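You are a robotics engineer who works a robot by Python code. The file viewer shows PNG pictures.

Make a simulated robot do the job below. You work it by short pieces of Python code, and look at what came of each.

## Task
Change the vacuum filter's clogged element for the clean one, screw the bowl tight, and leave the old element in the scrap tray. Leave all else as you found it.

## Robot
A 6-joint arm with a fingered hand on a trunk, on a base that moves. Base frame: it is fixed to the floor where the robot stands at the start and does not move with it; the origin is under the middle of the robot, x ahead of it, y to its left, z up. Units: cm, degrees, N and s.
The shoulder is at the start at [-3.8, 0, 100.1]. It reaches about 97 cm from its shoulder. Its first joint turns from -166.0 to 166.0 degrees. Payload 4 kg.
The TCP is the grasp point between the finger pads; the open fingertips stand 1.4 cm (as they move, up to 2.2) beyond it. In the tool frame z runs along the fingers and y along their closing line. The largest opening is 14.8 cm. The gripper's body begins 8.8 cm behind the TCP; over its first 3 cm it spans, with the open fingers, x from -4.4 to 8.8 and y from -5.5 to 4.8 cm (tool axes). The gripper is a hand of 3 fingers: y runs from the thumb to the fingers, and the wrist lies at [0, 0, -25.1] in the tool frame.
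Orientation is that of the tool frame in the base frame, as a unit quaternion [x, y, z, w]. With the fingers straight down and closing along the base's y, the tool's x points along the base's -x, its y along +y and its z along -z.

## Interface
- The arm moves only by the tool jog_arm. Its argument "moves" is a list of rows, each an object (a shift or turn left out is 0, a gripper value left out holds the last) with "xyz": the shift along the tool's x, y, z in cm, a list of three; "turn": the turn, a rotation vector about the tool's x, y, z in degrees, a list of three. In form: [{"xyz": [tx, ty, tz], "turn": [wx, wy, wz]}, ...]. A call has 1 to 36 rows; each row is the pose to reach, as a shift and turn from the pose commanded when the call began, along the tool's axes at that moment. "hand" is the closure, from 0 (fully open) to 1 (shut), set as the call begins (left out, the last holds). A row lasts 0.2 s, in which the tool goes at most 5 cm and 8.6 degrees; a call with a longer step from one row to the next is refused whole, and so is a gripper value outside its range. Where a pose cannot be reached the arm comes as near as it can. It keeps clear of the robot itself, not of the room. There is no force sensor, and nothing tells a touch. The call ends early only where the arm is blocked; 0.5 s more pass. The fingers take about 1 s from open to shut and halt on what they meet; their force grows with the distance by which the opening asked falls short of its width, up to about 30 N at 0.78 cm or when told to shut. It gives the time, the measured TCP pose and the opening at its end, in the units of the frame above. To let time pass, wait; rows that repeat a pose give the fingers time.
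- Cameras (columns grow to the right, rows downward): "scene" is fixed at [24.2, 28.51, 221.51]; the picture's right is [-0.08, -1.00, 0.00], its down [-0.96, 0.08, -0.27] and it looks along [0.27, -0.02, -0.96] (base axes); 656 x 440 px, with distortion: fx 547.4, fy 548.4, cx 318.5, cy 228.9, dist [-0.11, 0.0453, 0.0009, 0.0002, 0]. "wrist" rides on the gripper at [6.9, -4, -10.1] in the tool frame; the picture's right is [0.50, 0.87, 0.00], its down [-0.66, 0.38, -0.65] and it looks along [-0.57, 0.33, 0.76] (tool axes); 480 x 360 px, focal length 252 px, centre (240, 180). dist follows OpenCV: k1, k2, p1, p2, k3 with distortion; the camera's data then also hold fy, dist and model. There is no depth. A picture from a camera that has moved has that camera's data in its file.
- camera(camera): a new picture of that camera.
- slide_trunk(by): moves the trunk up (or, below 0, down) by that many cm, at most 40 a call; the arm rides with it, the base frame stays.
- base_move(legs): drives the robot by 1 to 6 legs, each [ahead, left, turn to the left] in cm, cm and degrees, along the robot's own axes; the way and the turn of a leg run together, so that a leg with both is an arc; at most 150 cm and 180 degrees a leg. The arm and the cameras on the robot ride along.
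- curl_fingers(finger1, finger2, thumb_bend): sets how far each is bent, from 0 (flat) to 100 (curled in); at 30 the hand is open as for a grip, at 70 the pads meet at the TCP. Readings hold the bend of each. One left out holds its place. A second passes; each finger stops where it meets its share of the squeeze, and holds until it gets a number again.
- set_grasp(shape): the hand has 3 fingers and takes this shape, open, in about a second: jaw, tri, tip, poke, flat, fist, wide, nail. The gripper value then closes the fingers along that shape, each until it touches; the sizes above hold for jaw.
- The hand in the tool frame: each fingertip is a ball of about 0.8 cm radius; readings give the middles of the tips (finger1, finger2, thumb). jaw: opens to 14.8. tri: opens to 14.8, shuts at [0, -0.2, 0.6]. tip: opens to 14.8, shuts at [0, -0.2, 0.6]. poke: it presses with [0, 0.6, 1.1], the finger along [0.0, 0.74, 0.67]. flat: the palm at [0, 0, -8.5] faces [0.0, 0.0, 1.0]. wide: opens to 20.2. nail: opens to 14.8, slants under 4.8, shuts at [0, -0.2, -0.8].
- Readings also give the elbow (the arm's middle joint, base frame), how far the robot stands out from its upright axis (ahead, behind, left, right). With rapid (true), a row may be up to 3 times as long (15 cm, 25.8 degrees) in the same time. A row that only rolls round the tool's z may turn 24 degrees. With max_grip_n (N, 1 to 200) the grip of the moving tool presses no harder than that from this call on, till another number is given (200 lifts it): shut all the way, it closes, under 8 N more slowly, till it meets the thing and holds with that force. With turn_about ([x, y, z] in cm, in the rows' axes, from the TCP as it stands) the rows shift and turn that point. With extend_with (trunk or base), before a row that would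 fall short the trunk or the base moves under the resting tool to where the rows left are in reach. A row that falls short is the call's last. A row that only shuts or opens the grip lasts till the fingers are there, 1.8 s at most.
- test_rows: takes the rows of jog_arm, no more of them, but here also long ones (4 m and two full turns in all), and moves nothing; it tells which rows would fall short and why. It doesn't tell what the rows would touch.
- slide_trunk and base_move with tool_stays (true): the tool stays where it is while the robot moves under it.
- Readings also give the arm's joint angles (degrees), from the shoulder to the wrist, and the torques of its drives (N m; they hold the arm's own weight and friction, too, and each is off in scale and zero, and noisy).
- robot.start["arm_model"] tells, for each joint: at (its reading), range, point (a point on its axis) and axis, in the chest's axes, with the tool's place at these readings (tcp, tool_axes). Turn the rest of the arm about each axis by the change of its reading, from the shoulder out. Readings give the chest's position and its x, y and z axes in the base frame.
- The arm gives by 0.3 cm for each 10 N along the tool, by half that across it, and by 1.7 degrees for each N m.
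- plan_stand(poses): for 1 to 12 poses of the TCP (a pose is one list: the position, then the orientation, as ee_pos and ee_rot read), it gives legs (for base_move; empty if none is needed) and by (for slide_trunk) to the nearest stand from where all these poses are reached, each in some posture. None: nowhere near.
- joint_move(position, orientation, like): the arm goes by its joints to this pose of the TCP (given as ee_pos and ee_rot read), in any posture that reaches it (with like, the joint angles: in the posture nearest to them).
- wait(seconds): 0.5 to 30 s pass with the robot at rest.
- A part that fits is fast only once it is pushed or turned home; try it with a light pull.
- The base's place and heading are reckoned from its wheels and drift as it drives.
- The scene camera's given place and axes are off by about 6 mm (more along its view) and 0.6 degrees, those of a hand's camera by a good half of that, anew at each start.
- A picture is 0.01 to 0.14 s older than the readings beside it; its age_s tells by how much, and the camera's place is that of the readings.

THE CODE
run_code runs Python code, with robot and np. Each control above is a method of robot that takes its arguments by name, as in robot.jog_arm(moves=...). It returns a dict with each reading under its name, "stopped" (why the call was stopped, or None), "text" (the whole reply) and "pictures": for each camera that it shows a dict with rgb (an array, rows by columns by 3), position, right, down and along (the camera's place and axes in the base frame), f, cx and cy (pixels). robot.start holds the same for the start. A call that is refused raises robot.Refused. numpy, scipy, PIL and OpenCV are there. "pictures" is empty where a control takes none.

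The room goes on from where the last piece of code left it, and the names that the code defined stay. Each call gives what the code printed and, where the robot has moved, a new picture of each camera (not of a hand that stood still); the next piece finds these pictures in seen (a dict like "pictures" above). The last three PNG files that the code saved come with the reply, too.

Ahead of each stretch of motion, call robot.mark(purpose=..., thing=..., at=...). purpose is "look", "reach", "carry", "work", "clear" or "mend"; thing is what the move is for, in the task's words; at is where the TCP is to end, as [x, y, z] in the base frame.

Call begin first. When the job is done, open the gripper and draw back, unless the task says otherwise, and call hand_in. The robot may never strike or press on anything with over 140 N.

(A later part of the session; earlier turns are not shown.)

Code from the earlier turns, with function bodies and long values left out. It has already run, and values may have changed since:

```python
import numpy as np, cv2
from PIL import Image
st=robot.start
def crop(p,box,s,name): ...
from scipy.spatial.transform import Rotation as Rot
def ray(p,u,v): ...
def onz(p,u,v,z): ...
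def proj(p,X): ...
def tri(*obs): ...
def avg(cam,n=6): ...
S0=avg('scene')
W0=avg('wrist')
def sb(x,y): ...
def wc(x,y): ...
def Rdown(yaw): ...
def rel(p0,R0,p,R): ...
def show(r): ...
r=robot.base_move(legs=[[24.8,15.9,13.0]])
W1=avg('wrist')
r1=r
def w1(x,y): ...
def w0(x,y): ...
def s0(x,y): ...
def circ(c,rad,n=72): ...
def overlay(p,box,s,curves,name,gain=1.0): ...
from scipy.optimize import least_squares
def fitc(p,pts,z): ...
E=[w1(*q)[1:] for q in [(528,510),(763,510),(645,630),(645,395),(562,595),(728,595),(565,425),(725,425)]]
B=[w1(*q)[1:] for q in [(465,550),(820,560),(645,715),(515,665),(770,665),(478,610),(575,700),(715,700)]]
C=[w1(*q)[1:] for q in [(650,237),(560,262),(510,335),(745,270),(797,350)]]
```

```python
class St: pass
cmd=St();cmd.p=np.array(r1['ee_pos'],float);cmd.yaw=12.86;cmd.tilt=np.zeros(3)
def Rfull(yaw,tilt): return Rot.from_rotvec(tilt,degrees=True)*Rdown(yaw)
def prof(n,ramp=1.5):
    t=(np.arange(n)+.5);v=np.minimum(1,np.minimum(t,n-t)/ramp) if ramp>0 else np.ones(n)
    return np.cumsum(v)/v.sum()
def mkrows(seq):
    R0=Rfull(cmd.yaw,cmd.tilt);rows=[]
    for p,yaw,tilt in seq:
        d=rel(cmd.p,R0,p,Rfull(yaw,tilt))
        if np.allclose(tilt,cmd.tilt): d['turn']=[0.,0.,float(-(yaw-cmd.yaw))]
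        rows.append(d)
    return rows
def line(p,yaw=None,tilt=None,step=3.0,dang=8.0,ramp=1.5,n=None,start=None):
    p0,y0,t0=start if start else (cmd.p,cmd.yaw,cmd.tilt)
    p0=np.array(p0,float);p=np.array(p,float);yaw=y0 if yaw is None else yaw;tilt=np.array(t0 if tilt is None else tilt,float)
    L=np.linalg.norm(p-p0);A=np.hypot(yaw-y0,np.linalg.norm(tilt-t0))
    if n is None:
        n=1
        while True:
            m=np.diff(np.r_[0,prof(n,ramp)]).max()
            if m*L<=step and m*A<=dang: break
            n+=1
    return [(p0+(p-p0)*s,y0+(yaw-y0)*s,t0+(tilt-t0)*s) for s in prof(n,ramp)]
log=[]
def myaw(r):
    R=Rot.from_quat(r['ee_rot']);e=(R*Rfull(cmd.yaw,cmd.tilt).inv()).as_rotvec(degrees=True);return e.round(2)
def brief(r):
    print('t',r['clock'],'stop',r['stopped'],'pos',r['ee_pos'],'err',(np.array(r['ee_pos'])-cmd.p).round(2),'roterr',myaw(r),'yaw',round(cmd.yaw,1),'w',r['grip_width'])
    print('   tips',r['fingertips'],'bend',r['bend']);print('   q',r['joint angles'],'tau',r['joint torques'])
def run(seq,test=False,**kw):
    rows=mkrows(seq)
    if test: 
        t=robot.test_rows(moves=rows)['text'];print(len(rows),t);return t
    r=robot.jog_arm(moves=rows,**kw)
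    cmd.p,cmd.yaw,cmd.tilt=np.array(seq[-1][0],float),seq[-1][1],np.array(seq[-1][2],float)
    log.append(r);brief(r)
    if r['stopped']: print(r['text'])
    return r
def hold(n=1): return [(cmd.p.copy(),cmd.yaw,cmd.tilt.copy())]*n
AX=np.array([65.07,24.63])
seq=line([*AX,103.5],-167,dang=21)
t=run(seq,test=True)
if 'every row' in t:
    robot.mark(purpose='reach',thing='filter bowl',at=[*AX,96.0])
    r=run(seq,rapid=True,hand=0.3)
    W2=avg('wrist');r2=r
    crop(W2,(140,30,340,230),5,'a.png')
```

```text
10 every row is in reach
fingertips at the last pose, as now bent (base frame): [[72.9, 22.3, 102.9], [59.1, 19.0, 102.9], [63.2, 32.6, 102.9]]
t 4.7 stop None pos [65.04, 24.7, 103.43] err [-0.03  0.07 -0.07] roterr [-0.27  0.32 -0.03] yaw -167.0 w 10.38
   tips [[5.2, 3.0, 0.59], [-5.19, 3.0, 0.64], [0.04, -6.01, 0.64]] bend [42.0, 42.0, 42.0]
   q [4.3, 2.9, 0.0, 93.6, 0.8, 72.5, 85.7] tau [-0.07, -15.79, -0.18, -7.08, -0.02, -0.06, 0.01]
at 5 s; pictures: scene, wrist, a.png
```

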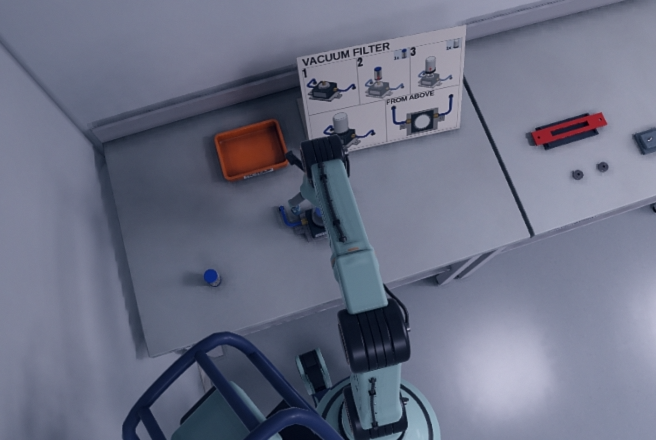

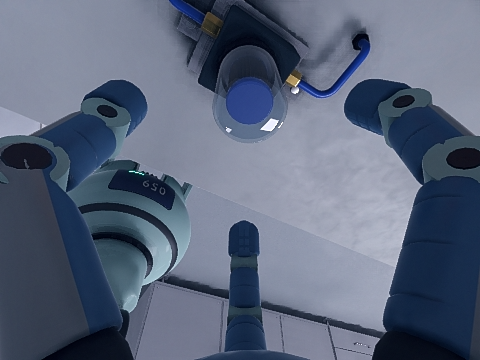

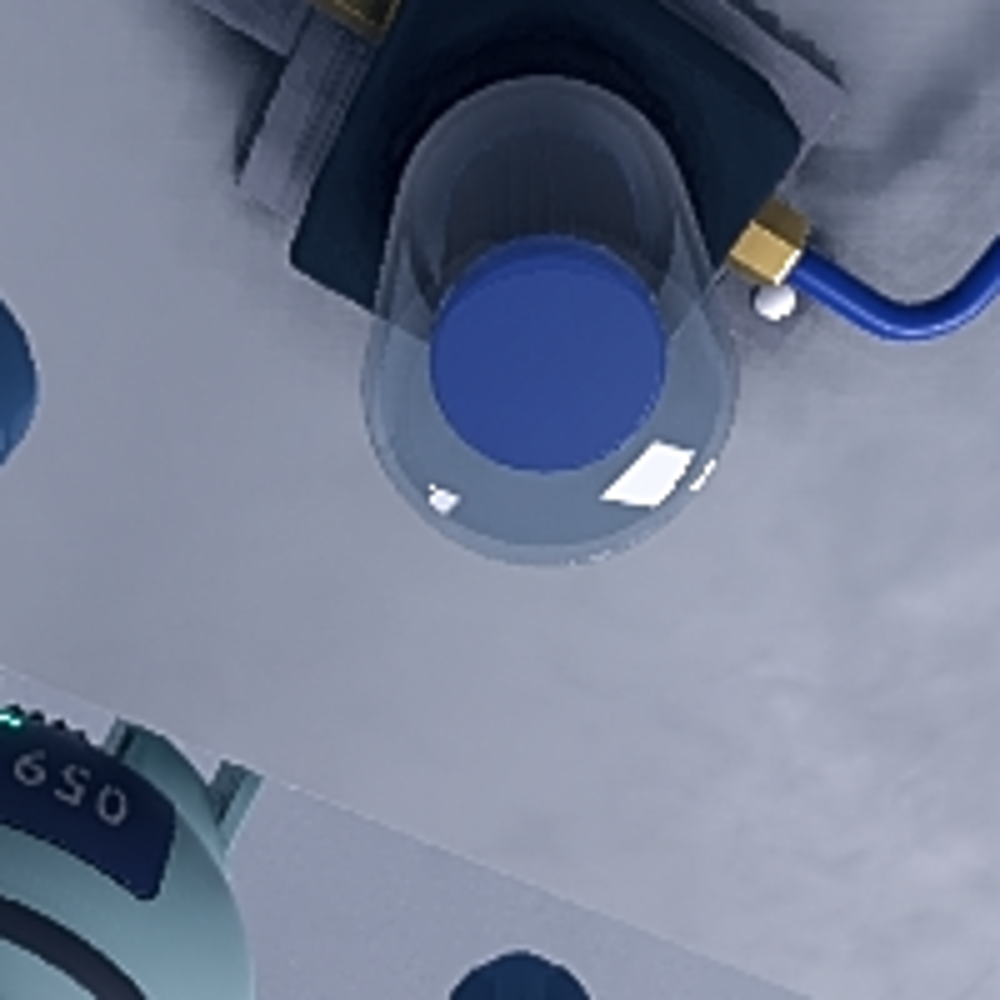

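```python
def w2(x,y): return (W2,140+x/5-.5,30+y/5-.5)
def bluemask(p,lo=1.45):
    a=p['rgb'].astype(float);return (a[...,2]>lo*a[...,1])&(a[...,2]>70)
def edgepts(p,c,angs,r0,r1,fn):
    from scipy.ndimage import map_coordinates,gaussian_filter1d
    g=fn(p['rgb'].astype(float));out=[]
    for a in np.radians(angs):
        rr=np.arange(r0,r1,0.1);u=c[0]+rr*np.cos(a);v=c[1]+rr*np.sin(a)
        s=map_coordinates(g,[v,u],order=1);d=-np.gradient(gaussian_filter1d(s,5));i=d.argmax();out.append((u[i],v[i]))
    return out
fb=lambda a:a[...,2]-a[...,0]*.5-a[...,1]*.5
E1=edgepts(W1,w1(645,512)[1:],np.arange(-10,191,10),12,22,fb)
E2=edgepts(W2,w2(548,358)[1:],np.arange(-10,191,10),18,29,fb)
for z in (96,96.5,97): print('E',z,fitc(W1,E1,z),fitc(W2,E2,z))
B2=[w2(*q)[1:] for q in [(361,385),(740,385),(550,567),(400,500),(690,510),(470,550),(630,550),(370,440),(728,450)]]
for z in (97.5,98,98.5): print('B',z,fitc(W1,B,z),fitc(W2,B2,z))
print('head FL top',tri(w1(928,315),w2(291,262)))
print('head BR top',tri(w1(397,448),w2(803,140)))
print('screw R',tri(w1(357,135),w2(775,302)))
print('foot R',tri(w1(98,415),(W2,361,41)))
overlay(W2,(60,0,440,280),3,[circ([*AX,96.6],1.67),circ([*AX,97.9],2.5),circ([*AX,91.3],2.55)],'a.png',1.3)
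print(proj(W2,np.array(r2['ee_pos'])+Rot.from_quat(r2['ee_rot']).apply(r2['fingertips'])))
```

```text
E 96 (array([65.23, 24.75,  1.69]), 0.009) (array([65.53, 24.4 ,  1.74]), 0.09)
E 96.5 (array([65.1 , 24.65,  1.66]), 0.009) (array([65.68, 24.57,  1.69]), 0.087)
E 97 (array([64.97, 24.55,  1.62]), 0.009) (array([65.83, 24.74,  1.64]), 0.085)
B 97.5 (array([65.16, 24.68,  2.53]), 0.028) (array([65.6 , 24.52,  2.56]), 0.016)
B 98 (array([65.02, 24.58,  2.48]), 0.027) (array([65.77, 24.7 ,  2.48]), 0.015)
B 98.5 (array([64.89, 24.48,  2.43]), 0.027) (array([65.93, 24.88,  2.4 ]), 0.015)
head FL top (array([61.32, 27.37, 88.75]), [0.2, 0.2])
head BR top (array([69.44, 21.9 , 88.89]), [0.25, 0.25])
screw R (array([66.72, 18.44, 85.39]), [0.23, 0.23])
foot R (array([74.3 , 17.42, 85.19]), [0.33, 0.33])
[[358.3742699  107.81937821]
 [242.27547157 231.74590038]
 [128.1689616  106.914258  ]]
at 5 s; pictures: a.png
```

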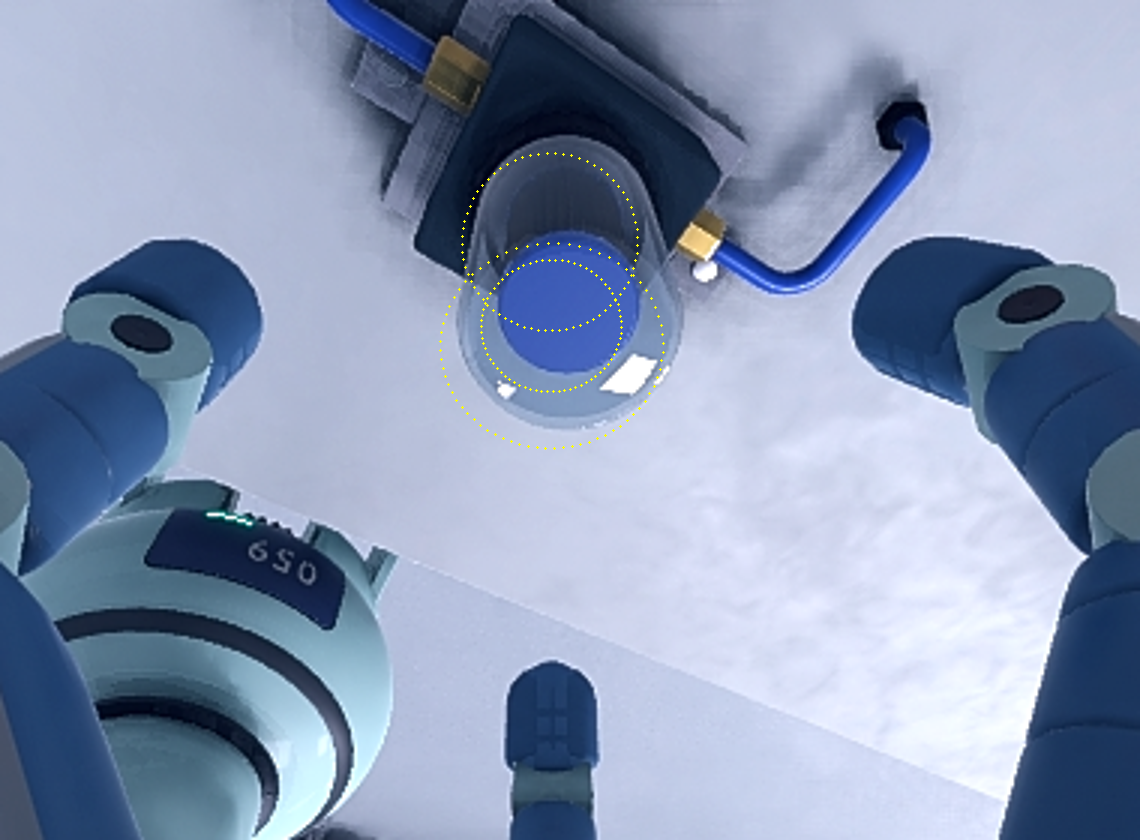

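```python
def corr(p,x):
    # x: mount error in the camera's own axes: shift (cm), turn (deg)
    M=np.stack([p['right'],p['down'],p['along']],1);q=dict(p)
    q['position']=p['position']+M@x[:3];M2=M@Rot.from_rotvec(x[3:6],degrees=True).as_matrix()
    q['right'],q['down'],q['along']=M2.T;return q
E2=edgepts(W2,w2(548,358)[1:],np.arange(-10,191,10),20,27,fb)
print(fitc(W2,E2,96.5))
E2=[e for e in E2 if abs(np.linalg.norm(onz(W2,*e,96.5)[:2]-fitc(W2,E2,96.5)[0][:2])-fitc(W2,E2,96.5)[0][2])<0.06];print(len(E2),fitc(W2,E2,96.5))
pts={'FL':[w1(928,315),w2(291,262)],'BR':[w1(397,448),w2(803,140)],'sR':[w1(357,135),w2(775,302),w0(330,210)],'fR':[w1(98,415),(W2,360.5,41),w0(125,355)],'fL':[w1(852,825),w0(757,478)]}
pts['BR'].append(w0(400,440));pts['FL'].append(w0(803,318))
circs={'E':[(W1,E1),(W2,E2)],'B':[(W1,B),(W2,B2)]}
def BA(pts,circs,extra=None):
    names=list(pts);cn=list(circs)
    x0=np.r_[np.zeros(6),np.zeros(3),65.35,24.6,np.concatenate([tri(*pts[n])[0] for n in names]),np.concatenate([[96.5,1.67] if c=='E' else [98,2.5] for c in cn])]
    def f(x):
        res=list(x[:3]/0.2)+list(x[3:6]/0.3)+list(x[6:9]/[0.6,0.6,0.5]);ax=x[9:11]
        def cp(p):
            q=corr(p,x)
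            if p is W0:
                Rz=Rot.from_euler('z',x[8],degrees=True);q['position']=q['position']+[x[6],x[7],0]
                for k in('right','down','along'): q[k]=Rz.apply(q[k])
            return q
        for i,n in enumerate(names):
            X=x[11+3*i:14+3*i]
            for p,u,v in pts[n]: res+=list((proj(cp(p),X)[0]-[u,v])/0.7)
        o=11+3*len(names)
        for i,c in enumerate(cn):
            z,rad=x[o+2*i:o+2*i+2]
            for p,uv in circs[c]:
                q=cp(p);res+=[(np.linalg.norm(onz(q,u,v,z)[:2]-ax)-rad)/0.05 for u,v in uv]
        if extra: res+=list(extra(x))
        return np.array(res)
    s=least_squares(f,x0);x=s.x;sd=np.sqrt(np.diag(np.linalg.inv(s.jac.T@s.jac)))
    print('mount',x[:6].round(2),sd[:6].round(2),'odo',x[6:9].round(2),'axis',x[9:11].round(2),sd[9:11].round(2),'cost',round(s.cost,1))
    for i,n in enumerate(names): print(n,x[11+3*i:14+3*i].round(2))
    o=11+3*len(names)
    for i,c in enumerate(cn): print(c,x[o+2*i:o+2*i+2].round(2),sd[o+2*i:o+2*i+2].round(2))
    return x
x=BA(pts,circs)
```

```text
(array([65.68, 24.62,  1.67]), 0.009)
21 (array([65.68, 24.62,  1.67]), 0.009)
mount [-0.14  0.16  0.14 -0.04 -0.17 -0.05] [0.07 0.16 0.17 0.23 0.21 0.24] odo [ 0.18 -0.13 -0.14] axis [65.4  24.62] [0.02 0.03] cost 5.1
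FL [61.46 27.33 89.63]
BR [69.34 22.   89.75]
sR [66.68 18.61 86.21]
fR [74.12 17.54 85.8 ]
fL [70.1  34.78 85.74]
E [96.58  1.66] [0.33 0.03]
B [97.83  2.5 ] [0.32 0.04]
at 5 s; pictures: none, as the robot has not moved
```

```python
AX=np.array([65.40,24.62]);MX=x[:6].copy()
seq=line([*AX,95.4],-248,dang=18,step=2.2)
t=run(seq,test=True)
if 'every row' in t:
    robot.mark(purpose='reach',thing='filter bowl',at=[*AX,95.4])
    r=run(seq,rapid=True,hand=0.45)
    W3=avg('wrist');r3=r
    overlay(corr(W3,MX),(100,30,380,300),4,[circ([*AX,96.58],1.66),circ([*AX,97.83],2.5),circ([*AX,91.2],2.55)],'a.png',1.3)
```

```text
6 every row is in reach
fingertips at the last pose, as now bent (base frame): [[64.6, 18.7, 94.8], [60.7, 28.3, 94.8], [71.0, 26.9, 94.8]]
t 6.3 stop None pos [65.5, 24.68, 95.36] err [ 0.1   0.06 -0.04] roterr [ 0.1  -0.06  0.02] yaw -248.0 w 8.19
   tips [[4.18, 2.36, 0.53], [-4.17, 2.42, 0.64], [-0.05, -4.89, 0.57]] bend [48.0, 48.0, 48.0]
   q [4.3, 7.0, 0.0, 101.6, 1.0, 60.2, 166.2] tau [-0.01, -15.94, -0.22, -7.26, 0.01, 0.06, 0.01]
at 6 s; pictures: scene, wrist, a.png
```

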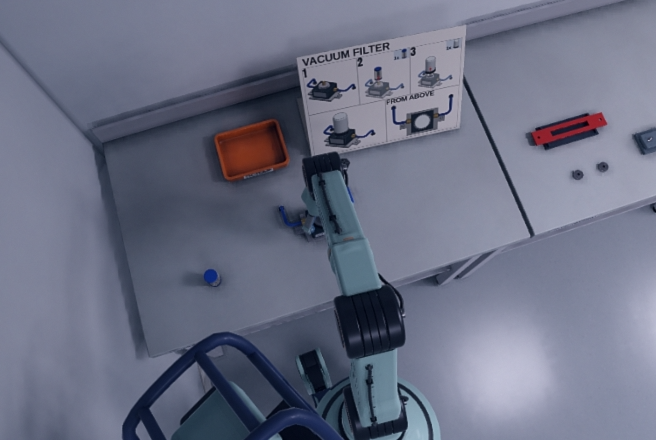

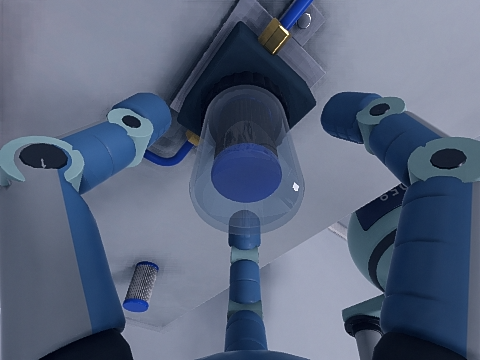

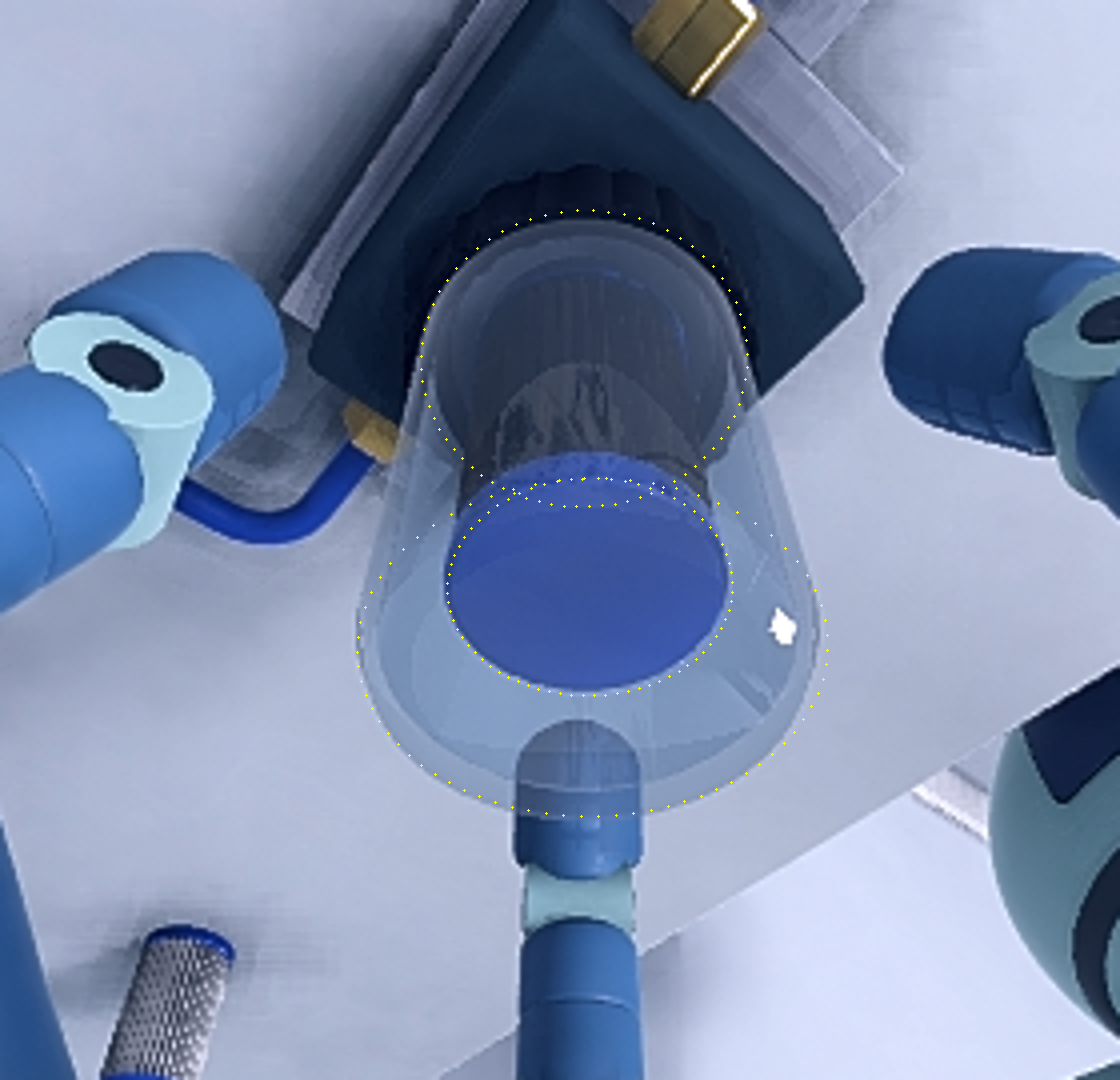

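```python
robot.mark(purpose='reach',thing='filter bowl',at=[*AX,95.4])
r=run(hold(1),hand=1.0)
def tipcenter(r):
    T=np.array(r['fingertips']);f=least_squares(lambda x:np.linalg.norm(T[:,:2]-x[:2],axis=1)-x[2],[0,0,3]).x
    return f.round(2),(np.array(r['ee_pos'])+Rot.from_quat(r['ee_rot']).apply([f[0],f[1],T[:,2].mean()])).round(2)
print(tipcenter(r))
W4=avg('wrist');r4=r
overlay(corr(W4,MX),(100,30,380,300),4,[circ([*AX,96.58],1.66),circ([*AX,97.83],2.5)],'a.png',1.3)
```

```text
t 8.0 stop None pos [65.52, 24.7, 95.34] err [ 0.12  0.08 -0.06] roterr [0.   0.   0.17] yaw -248.0 w 4.42
   tips [[2.67, 1.65, 0.57], [-2.52, 1.47, 0.55], [-0.02, -2.92, 0.7]] bend [57.0, 59.0, 58.0]
   q [4.3, 7.0, 0.0, 101.6, 1.0, 60.1, 166.0] tau [0.41, -16.32, -0.25, -6.77, -0.05, 0.08, 0.02]
(array([0.13, 0.07, 2.99]), array([65.5 , 24.56, 94.73]))
at 8 s; pictures: scene, wrist, a.png
```

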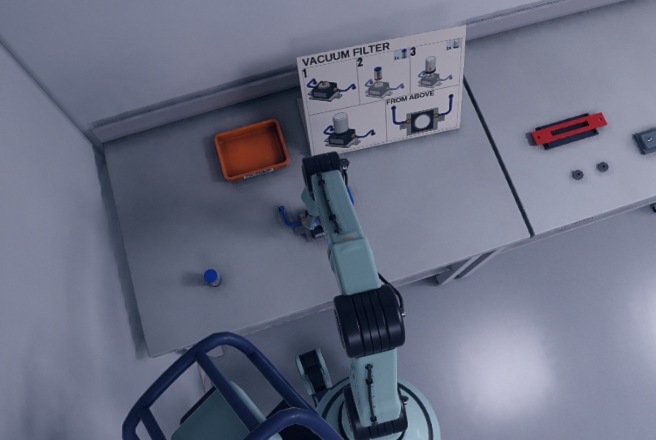

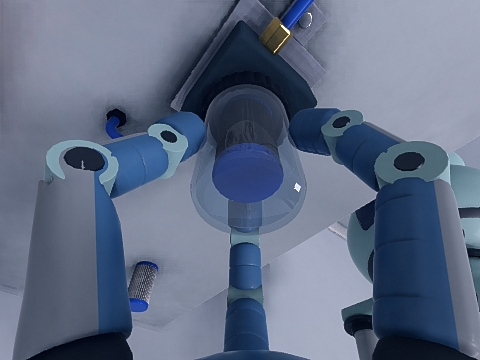

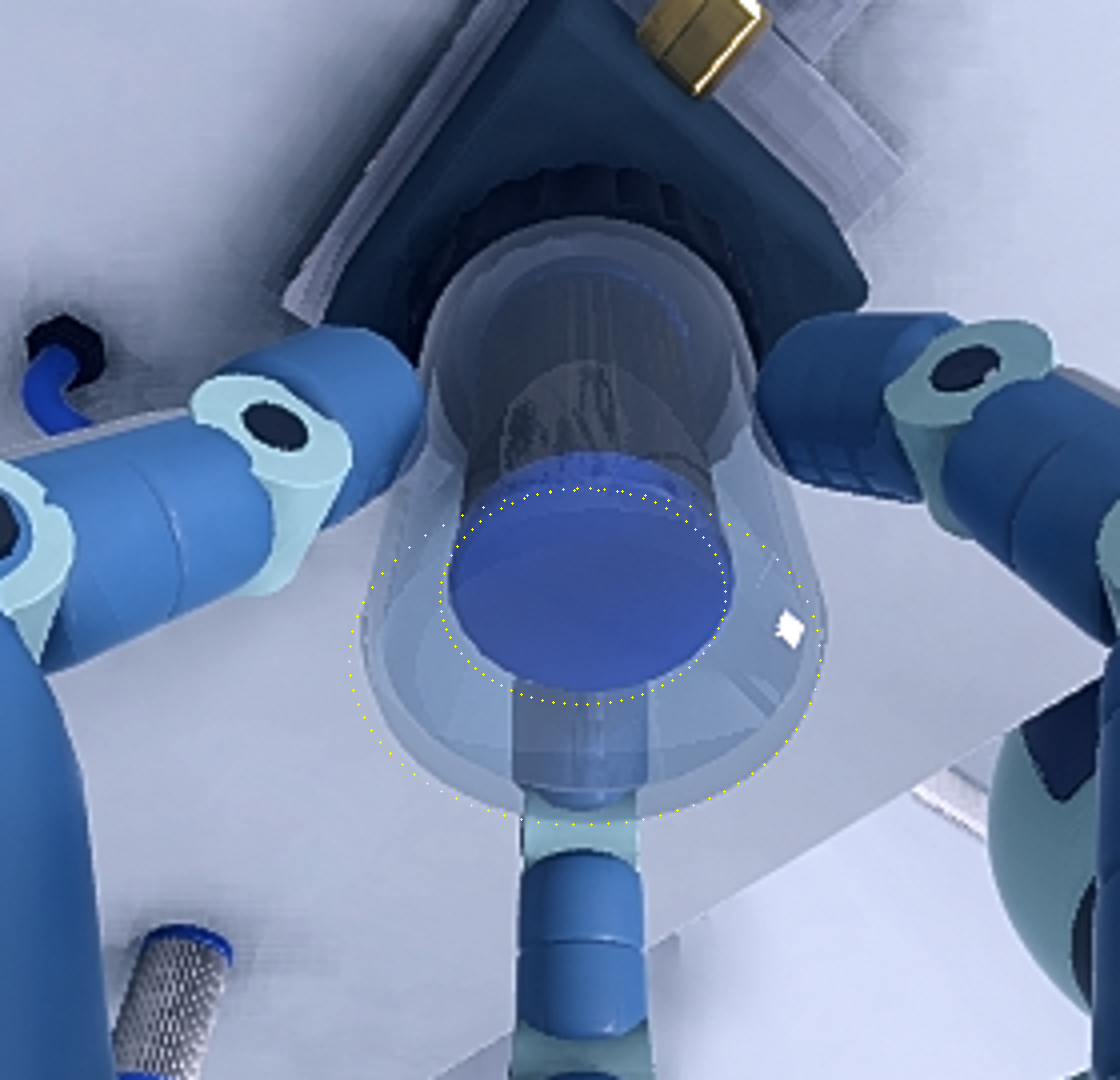

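```python
robot.mark(purpose='work',thing='filter bowl',at=[*AX,95.5])
r=run(line([*AX,95.47],-151,dang=18,ramp=2.0))
print(tipcenter(r))
W5=avg('wrist');r5=r
def pair(ps,box,s,name,gam=0.55):
    ims=[]
    for p in ps:
        a=(255*(p['rgb']/255.)**gam).astype(np.uint8);im=Image.fromarray(a).crop(box);ims.append(np.array(im.resize((im.width*s,im.height*s),Image.BICUBIC)))
    Image.fromarray(np.vstack(ims)).save(name)
pair([W4,W5],(170,50,330,130),7,'a.png')
```

```text
t 9.9 stop None pos [65.37, 24.66, 95.49] err [-0.03  0.04  0.02] roterr [ 0.08  0.14 -0.04] yaw -151.0 w 4.4
   tips [[2.59, 1.62, 0.63], [-2.52, 1.47, 0.55], [0.0, -2.95, 0.49]] bend [58.0, 59.0, 58.0]
   q [4.4, 6.9, 0.0, 101.7, 1.0, 60.2, 69.0] tau [0.87, -17.47, -0.23, -9.0, 0.09, -0.69, 0.01]
(array([0.08, 0.02, 2.97]), array([65.45, 24.68, 94.93]))
at 10 s; pictures: scene, wrist, a.png
```

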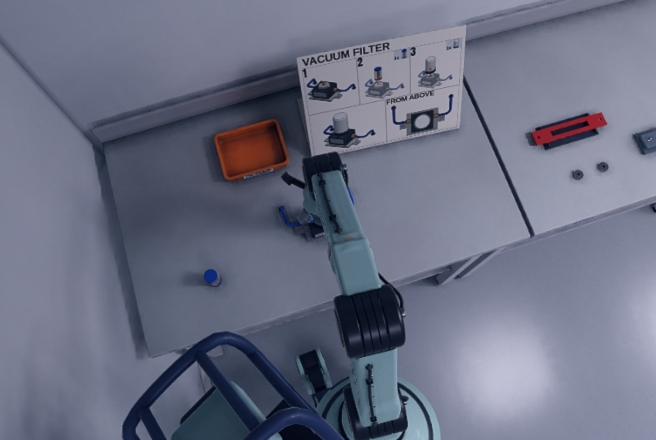

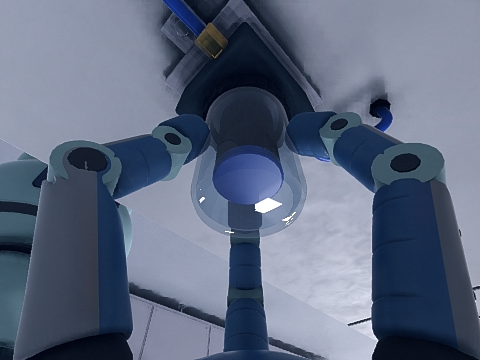

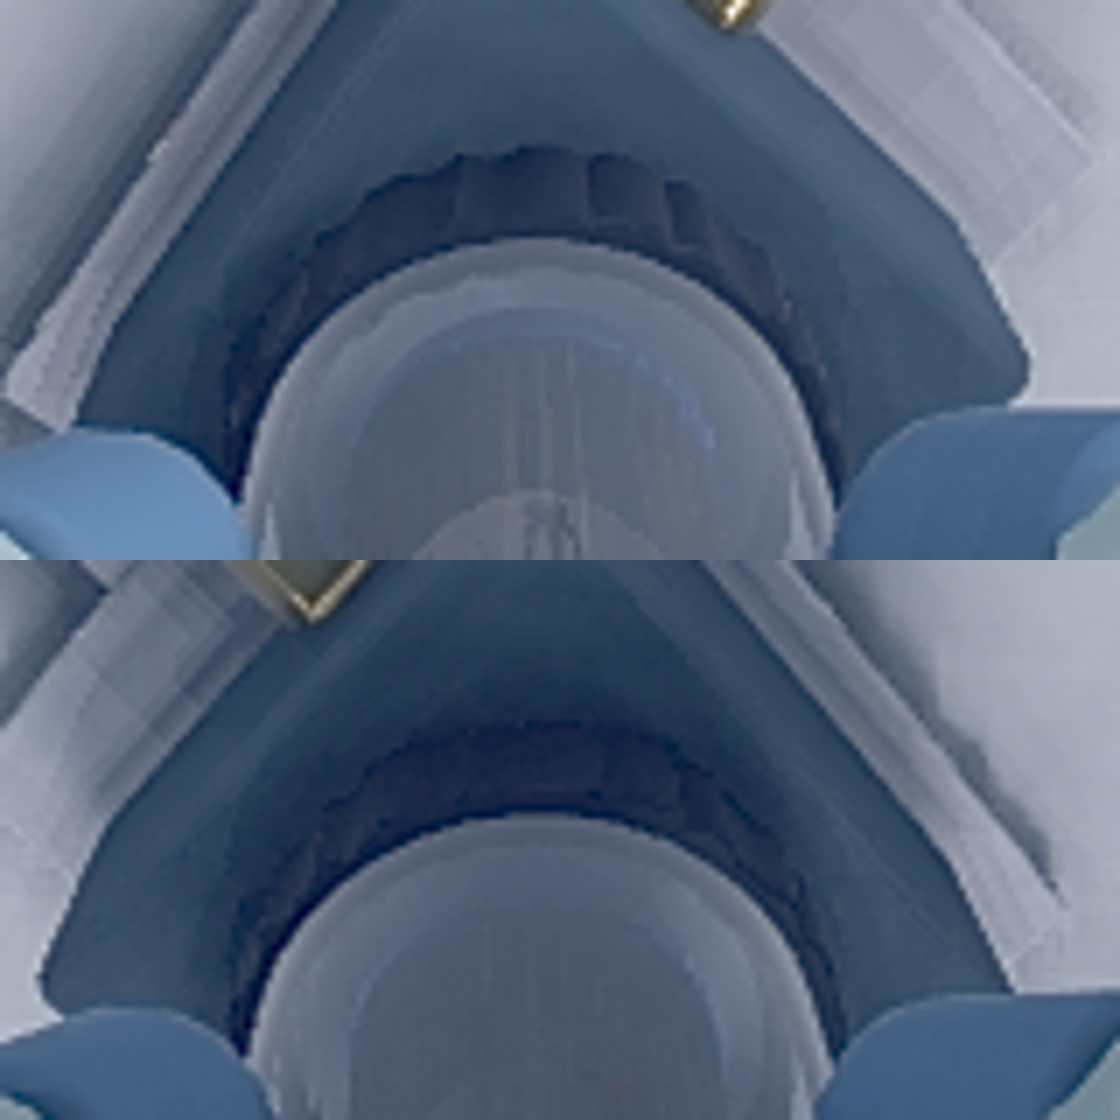

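```python
AM=st['arm_model']
def jac(r):
    q=np.array(r['joint angles'])-np.array(AM['at']);P=[np.array(a,float) for a in AM['point']];A=[np.array(a,float) for a in AM['axis']];tcp=np.array(AM['tcp'],float)
    for i in range(7):
        if np.linalg.norm(A[i])<.5: continue
        Rr=Rot.from_rotvec(A[i]/np.linalg.norm(A[i])*np.radians(q[i]))
        for j in range(i+1,7): P[j]=P[i]+Rr.apply(P[j]-P[i]);A[j]=Rr.apply(A[j])
        tcp=P[i]+Rr.apply(tcp-P[i])
    C=np.array(r['chest axes']).T
    J=np.array([np.r_[C@np.cross(A[i],(tcp-P[i])/100),C@A[i]] for i in range(7)])
    return J,np.array(r['chest position'])+C@tcp
def force(r,ref):
    J,_=jac(r);d=np.array(r['joint torques'])-np.array(ref['joint torques']);w=np.array([1/.3,1/.3,0,1/.2,1/.06,1/.06,0])
    F=np.linalg.lstsq(J[:,:3]*w[:,None],d*w,rcond=None)[0]
    return 'F by hand on thing',F.round(1),'tz',round(d[6],2)
print(jac(r5)[1],force(r4,r3),force(r5,r3))
robot.mark(purpose='work',thing='filter bowl',at=[*AX,95.9])
r=run(line([*AX,95.9],84,dang=23,ramp=1.5))
print(tipcenter(r),force(r,r3))
W6=avg('wrist');r6=r
pair([W4,W6],(150,50,350,140),6,'a.png')
```

```text
[65.33110198 24.55339788 95.51445381] ('F by hand on thing', array([-0.2, -0.4, -0.2]), 'tz', np.float64(0.01)) ('F by hand on thing', array([2.9, 0.4, 2.4]), 'tz', np.float64(0.0))
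t 12.9 stop None pos [65.53, 24.65, 95.5] err [ 0.13  0.03 -0.4 ] roterr [-0.09 -0.08  0.32] yaw 84.0 w 4.38
   tips [[2.69, 1.41, 0.57], [-2.34, 1.52, 0.55], [0.0, -2.95, 0.49]] bend [58.0, 59.0, 58.0]
   q [4.1, 6.8, 0.0, 101.6, 0.8, 60.2, -165.8] tau [-0.23, -20.28, -0.17, -9.18, 0.08, 0.65, -0.03]
(array([ 0.14, -0.03,  2.93]), array([65.54, 24.5 , 94.96])) ('F by hand on thing', array([-2.4,  0. ,  9.2]), 'tz', np.float64(-0.04))
at 13 s; pictures: scene, wrist, a.png
```

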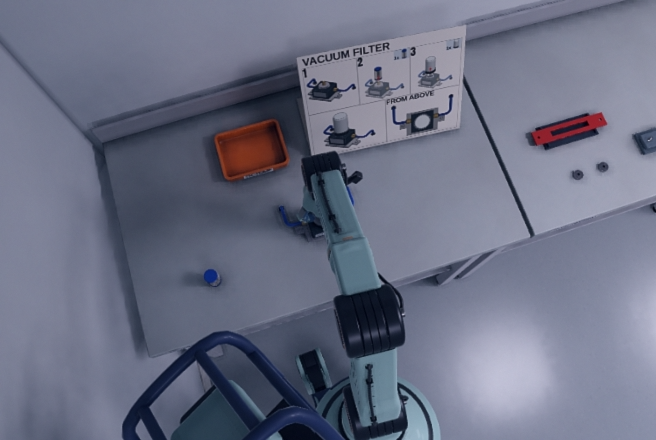

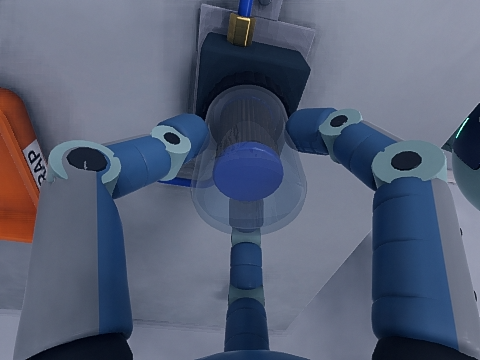

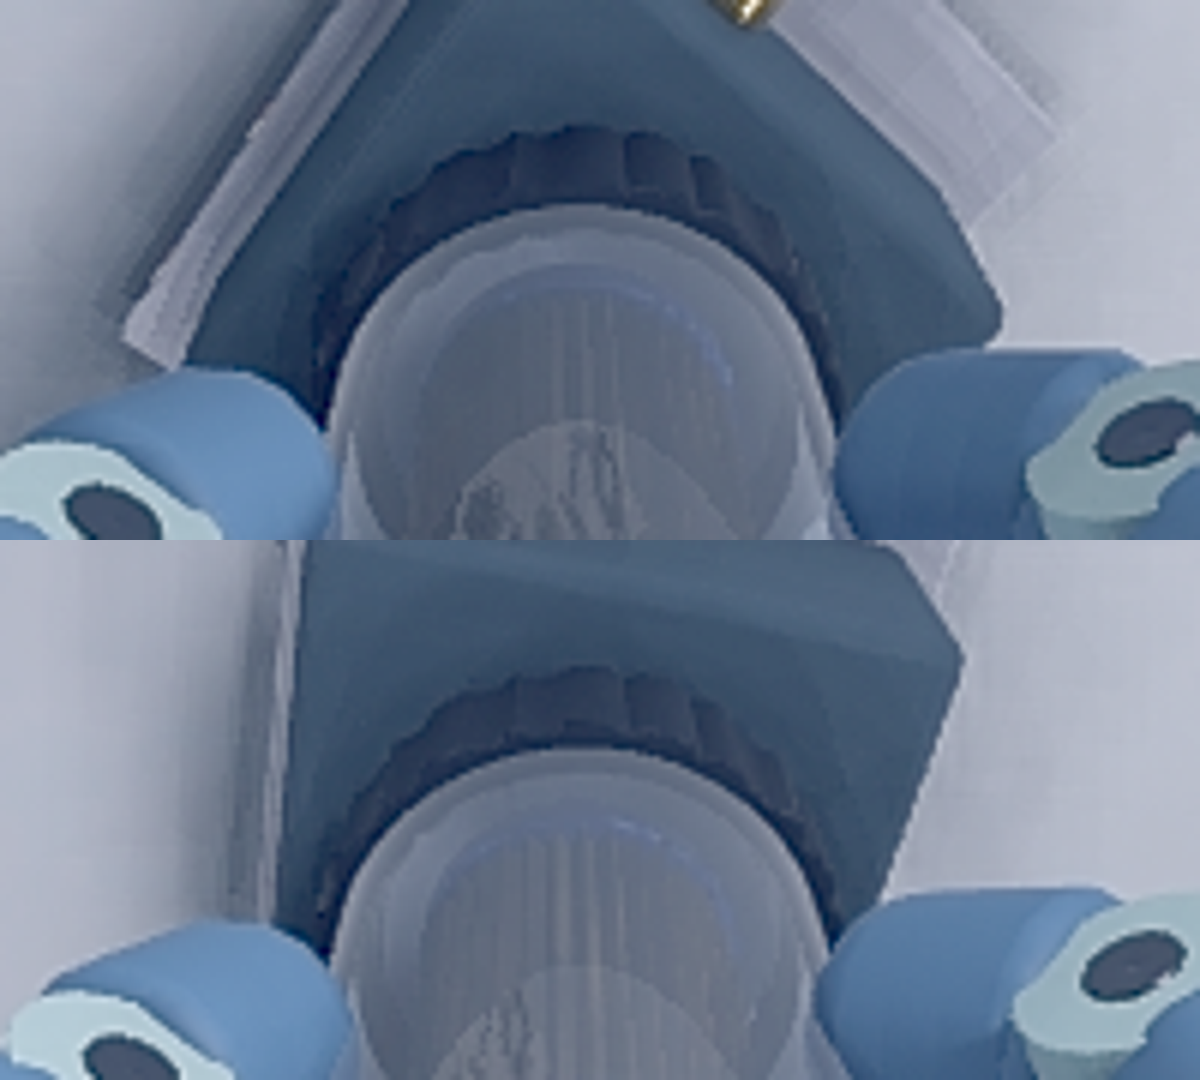

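```python
AX=np.array([65.42,24.60])
robot.mark(purpose='reach',thing='filter bowl',at=[*AX,95.55])
r=run(hold(1)+line([*AX,95.55],-248,dang=23.5,ramp=1.0),hand=0.52)
W7=avg('wrist',3);r7=r
r=run(hold(1),hand=1.0);r8=r
print(tipcenter(r),force(r,r7))
W8=avg('wrist',3)
pair([W4,W8],(150,50,350,140),6,'a.png')
```

```text
t 17.5 stop None pos [65.5, 24.67, 95.56] err [0.08 0.07 0.01] roterr [-0.13  0.22 -0.24] yaw -248.0 w 7.12
   tips [[3.83, 2.09, 0.65], [-3.82, 2.21, 0.63], [0.02, -4.42, 0.56]] bend [51.0, 51.0, 51.0]
   q [4.3, 7.0, 0.0, 101.3, 0.9, 60.6, 166.5] tau [0.1, -16.3, -0.17, -6.61, -0.08, -0.05, 0.02]
t 19.1 stop None pos [65.42, 24.69, 95.43] err [ 0.    0.09 -0.12] roterr [-0.09  0.06  0.17] yaw -248.0 w 4.56
   tips [[2.61, 1.53, 0.54], [-2.51, 1.51, 0.53], [-0.03, -2.9, 0.51]] bend [58.0, 59.0, 58.0]
   q [4.3, 7.1, 0.0, 101.4, 0.8, 60.5, 166.2] tau [-0.17, -16.61, -0.19, -7.2, -0.01, 0.45, 0.1]
(array([0.06, 0.05, 2.95]), array([65.39, 24.62, 94.9 ])) ('F by hand on thing', array([-1.8,  0.1,  2.4]), 'tz', np.float64(0.08))
at 19 s; pictures: scene, wrist, a.png
```

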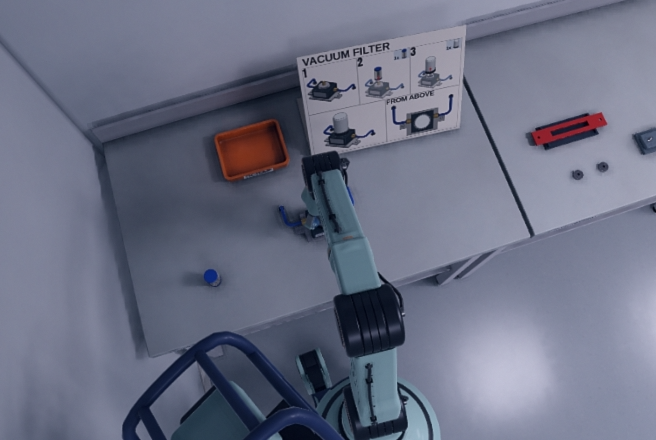

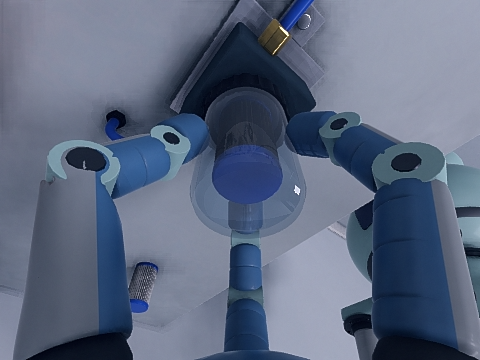

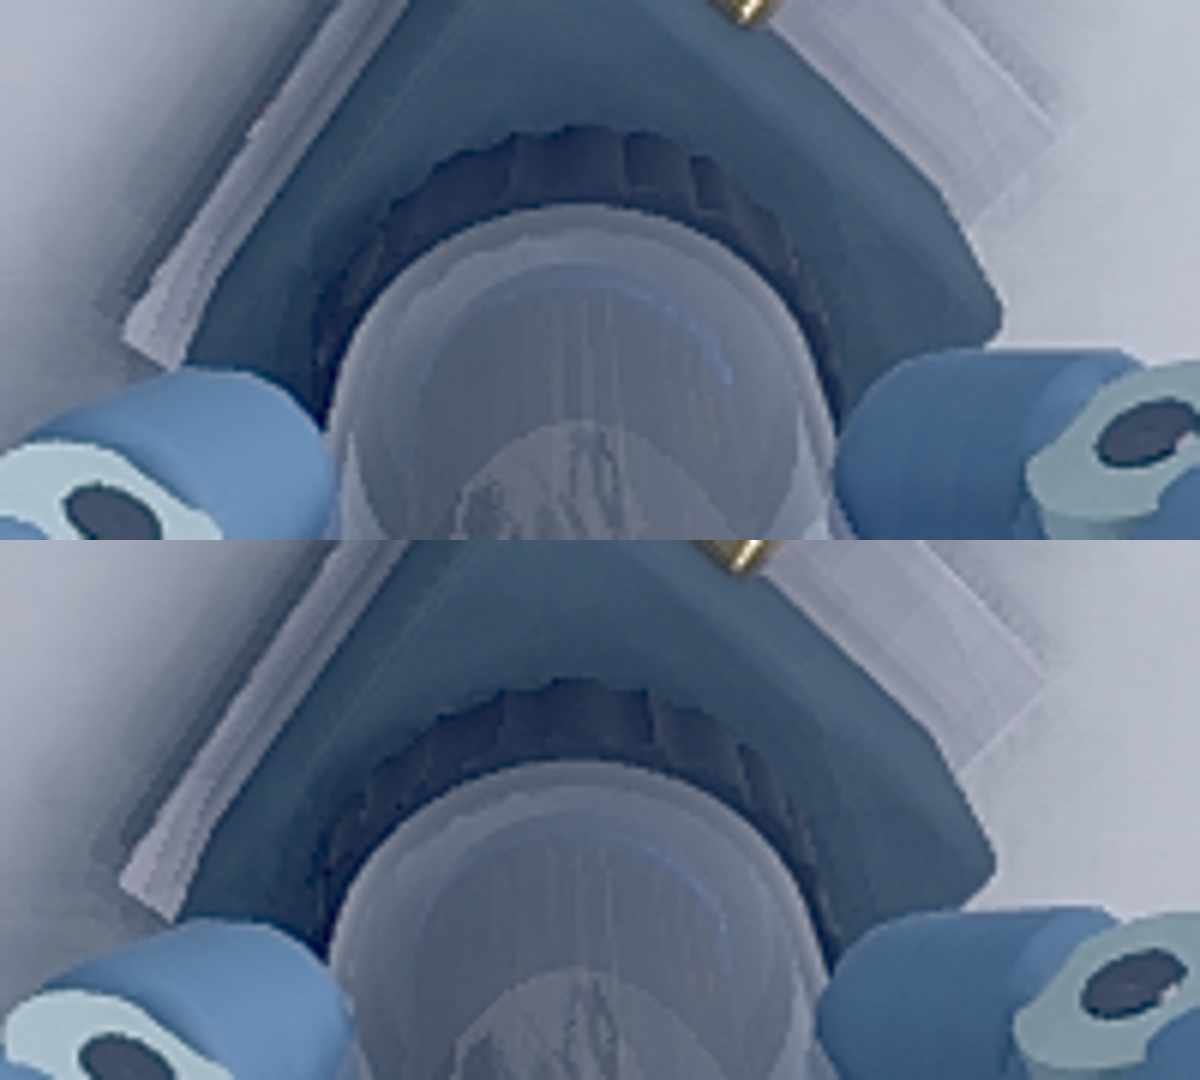

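```python
robot.mark(purpose='work',thing='filter bowl',at=[*AX,96.1])
for yw,z in [(-82,95.97),(84,96.07)]:
    r=run(line([*AX,z],yw,dang=23.5,ramp=1.0))
    F=force(r,r7);print(tipcenter(r),F)
    if F[1][2]<3.5 and r['ee_pos'][2]>z-0.17: print('free');break
W9=avg('wrist',3);r9=r
pair([W8,W9],(150,50,350,140),6,'a.png')
```

```text
t 21.4 stop None pos [65.47, 24.56, 95.76] err [ 0.05 -0.04 -0.21] roterr [ 0.01 -0.16  0.19] yaw -82.0 w 4.52
   tips [[2.48, 1.57, 0.59], [-2.61, 1.48, 0.5], [-0.03, -2.9, 0.51]] bend [58.0, 58.0, 58.0]
   q [4.4, 6.6, 0.0, 101.8, 1.0, 60.1, -0.2] tau [-0.32, -21.7, -0.17, -11.35, 0.58, -0.26, -0.01]
(array([-0.04,  0.04,  2.94]), array([65.52, 24.53, 95.23])) ('F by hand on thing', array([ 0.6,  2.8, 12.5]), 'tz', np.float64(-0.03))
t 23.5 stop None pos [65.49, 24.69, 95.73] err [ 0.07  0.09 -0.34] roterr [-0.14  0.33 -0.16] yaw 84.0 w 4.5
   tips [[2.57, 1.57, 0.6], [-2.48, 1.51, 0.48], [-0.03, -2.9, 0.51]] bend [58.0, 59.0, 58.0]
   q [4.3, 7.0, 0.0, 101.1, 0.8, 60.9, -165.6] tau [0.49, -21.88, -0.2, -11.3, 0.11, -0.23, 0.0]
(array([0.06, 0.04, 2.94]), array([65.44, 24.63, 95.2 ])) ('F by hand on thing', array([ 0.8,  0.8, 12.7]), 'tz', np.float64(-0.02))
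at 23 s; pictures: scene, wrist, a.png
```

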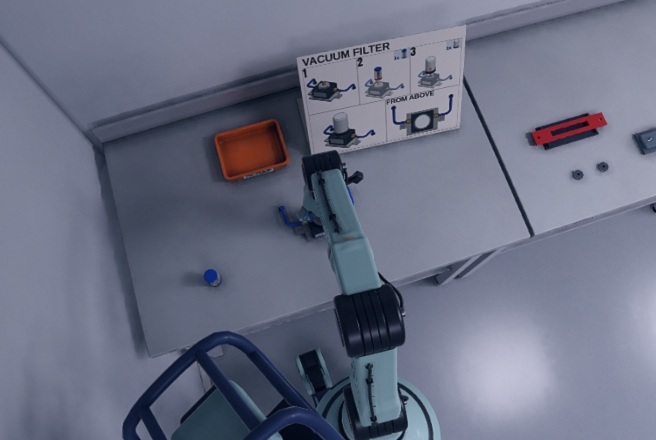

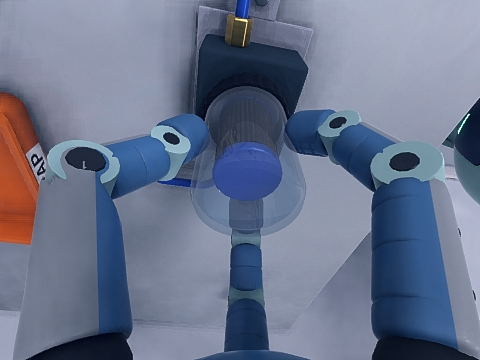

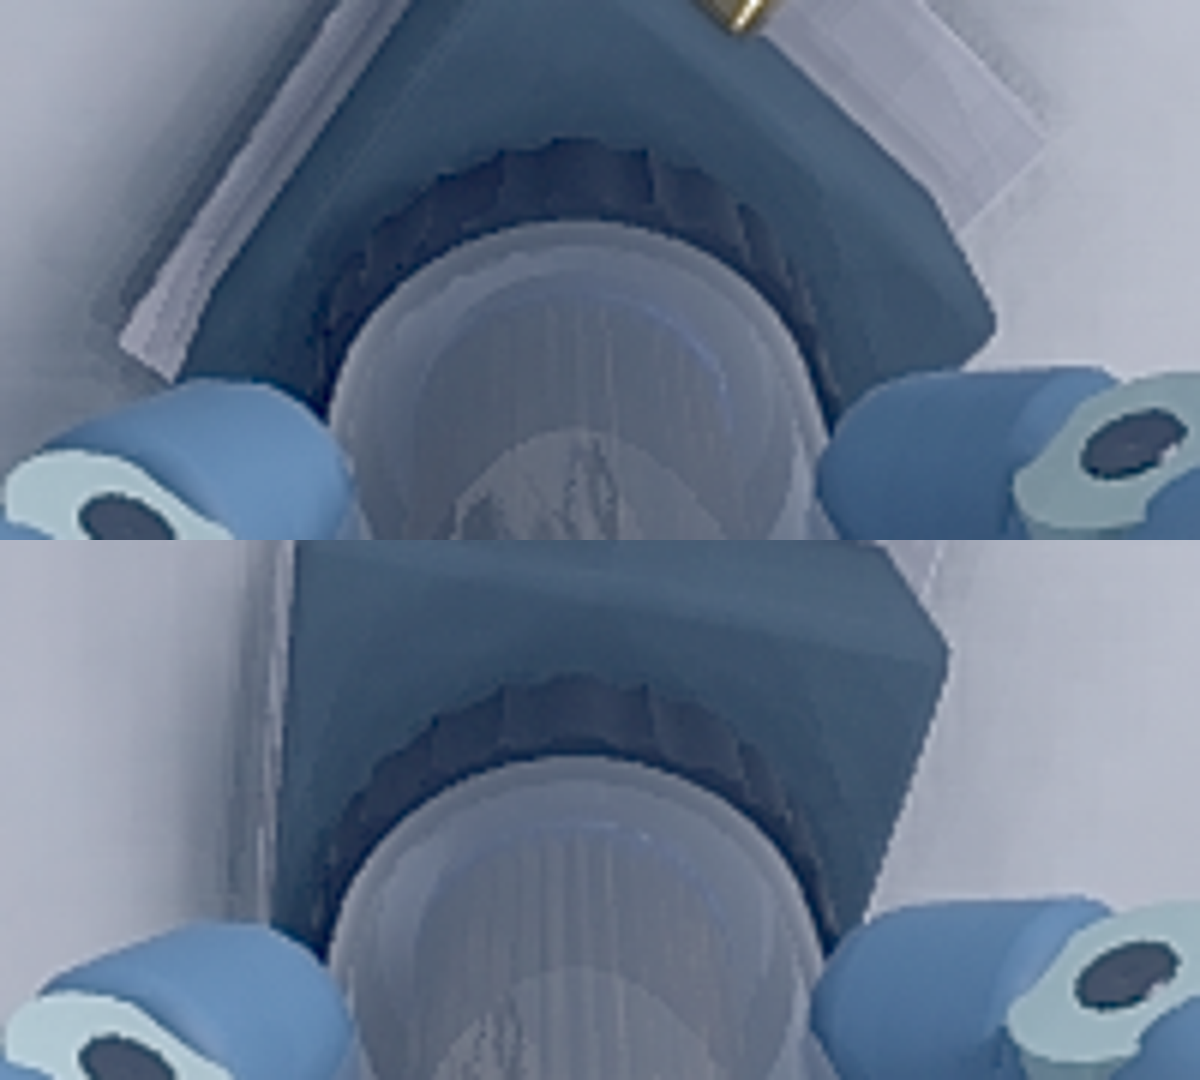

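```python
AX=np.array([65.43,24.59])
robot.mark(purpose='reach',thing='filter bowl',at=[*AX,95.75])
r=run(hold(1)+line([*AX,95.75],-248,dang=23.5,ramp=1.0),hand=0.52)
W10=avg('wrist',3);r10=r
r=run(hold(1),hand=1.0);r11=r
print(tipcenter(r),force(r,r10))
W11=avg('wrist',3)
robot.mark(purpose='work',thing='filter bowl',at=[*AX,96.3])
for yw,z in [(-138,96.12),(-27,96.2),(84,96.27)]:
    r=run(line([*AX,z],yw,dang=23.5,ramp=1.0))
    F=force(r,r10);print(tipcenter(r),F)
    if F[1][2]<4 and r['ee_pos'][2]>z-0.17: print('free');break
W12=avg('wrist',3);r12=r
pair([W11,W12],(150,50,350,140),6,'a.png')
```

```text
t 28.1 stop None pos [65.41, 24.64, 95.86] err [-0.02  0.05  0.11] roterr [ 0.13 -0.22  0.02] yaw -248.0 w 7.1
   tips [[3.72, 2.22, 0.58], [-3.85, 2.12, 0.59], [0.01, -4.32, 0.66]] bend [51.0, 51.0, 51.0]
   q [4.4, 6.6, 0.0, 101.5, 1.1, 60.5, 166.1] tau [0.33, -15.5, -0.3, -7.16, -0.08, 0.0, 0.0]
t 29.9 stop None pos [65.57, 24.59, 95.91] err [0.14 0.   0.16] roterr [ 0.09 -0.06  0.17] yaw -248.0 w 4.63
   tips [[2.45, 1.47, 0.53], [-2.53, 1.45, 0.46], [-0.01, -2.83, 0.52]] bend [58.0, 58.0, 57.0]
   q [4.4, 6.7, 0.0, 101.5, 1.0, 60.4, 166.0] tau [-0.41, -16.65, -0.13, -7.66, 0.28, 0.23, 0.07]
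(array([-0.03,  0.04,  2.87]), array([65.52, 24.61, 95.41])) ('F by hand on thing', array([-1.1,  1.5,  2.6]), 'tz', np.float64(0.07))
t 31.5 stop None pos [65.47, 24.64, 95.81] err [ 0.04  0.05 -0.31] roterr [-0.07 -0.15 -0.06] yaw -138.0 w 4.62
   tips [[2.49, 1.49, 0.63], [-2.57, 1.42, 0.52], [-0.01, -2.83, 0.52]] bend [59.0, 58.0, 57.0]
   q [4.3, 6.6, 0.0, 101.4, 0.8, 60.6, 56.3] tau [1.75, -22.07, -0.21, -10.75, -0.41, -0.11, -0.01]
(array([-0.02,  0.06,  2.89]), array([65.5 , 24.58, 95.25])) ('F by hand on thing', array([ 0.4, -1.6, 12.5]), 'tz', np.float64(-0.01))
t 33.0 stop None pos [65.55, 24.54, 95.88] err [ 0.12 -0.05 -0.32] roterr [0.03 0.11 0.29] yaw -27.0 w 4.58
   tips [[2.61, 1.47, 0.6], [-2.61, 1.54, 0.53], [-0.01, -2.83, 0.52]] bend [58.0, 58.0, 57.0]
   q [4.5, 6.7, 0.0, 101.3, 1.1, 60.8, -55.2] tau [0.36, -21.76, -0.27, -11.93, -0.07, -0.35, -0.01]
(array([-0.02,  0.12,  2.95]), array([65.62, 24.64, 95.33])) ('F by hand on thing', array([ 1.4,  0.2, 13.2]), 'tz', np.float64(-0.01))
t 34.5 stop None pos [65.58, 24.6, 95.93] err [ 0.15  0.01 -0.34] roterr [-0.15  0.17  0.32] yaw 84.0 w 4.58
   tips [[2.61, 1.47, 0.6], [-2.61, 1.54, 0.53], [-0.01, -2.83, 0.52]] bend [58.0, 58.0, 57.0]
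   q [4.4, 6.8, 0.0, 101.0, 0.9, 61.1, -166.1] tau [-0.21, -21.3, -0.11, -10.26, 0.08, -0.36, 0.02]
(array([-0.02,  0.12,  2.95]), array([65.46, 24.63, 95.38])) ('F by hand on thing', array([ 1. ,  1. , 10.2]), 'tz', np.float64(0.02))
at 34 s; pictures: scene, wrist, a.png
```

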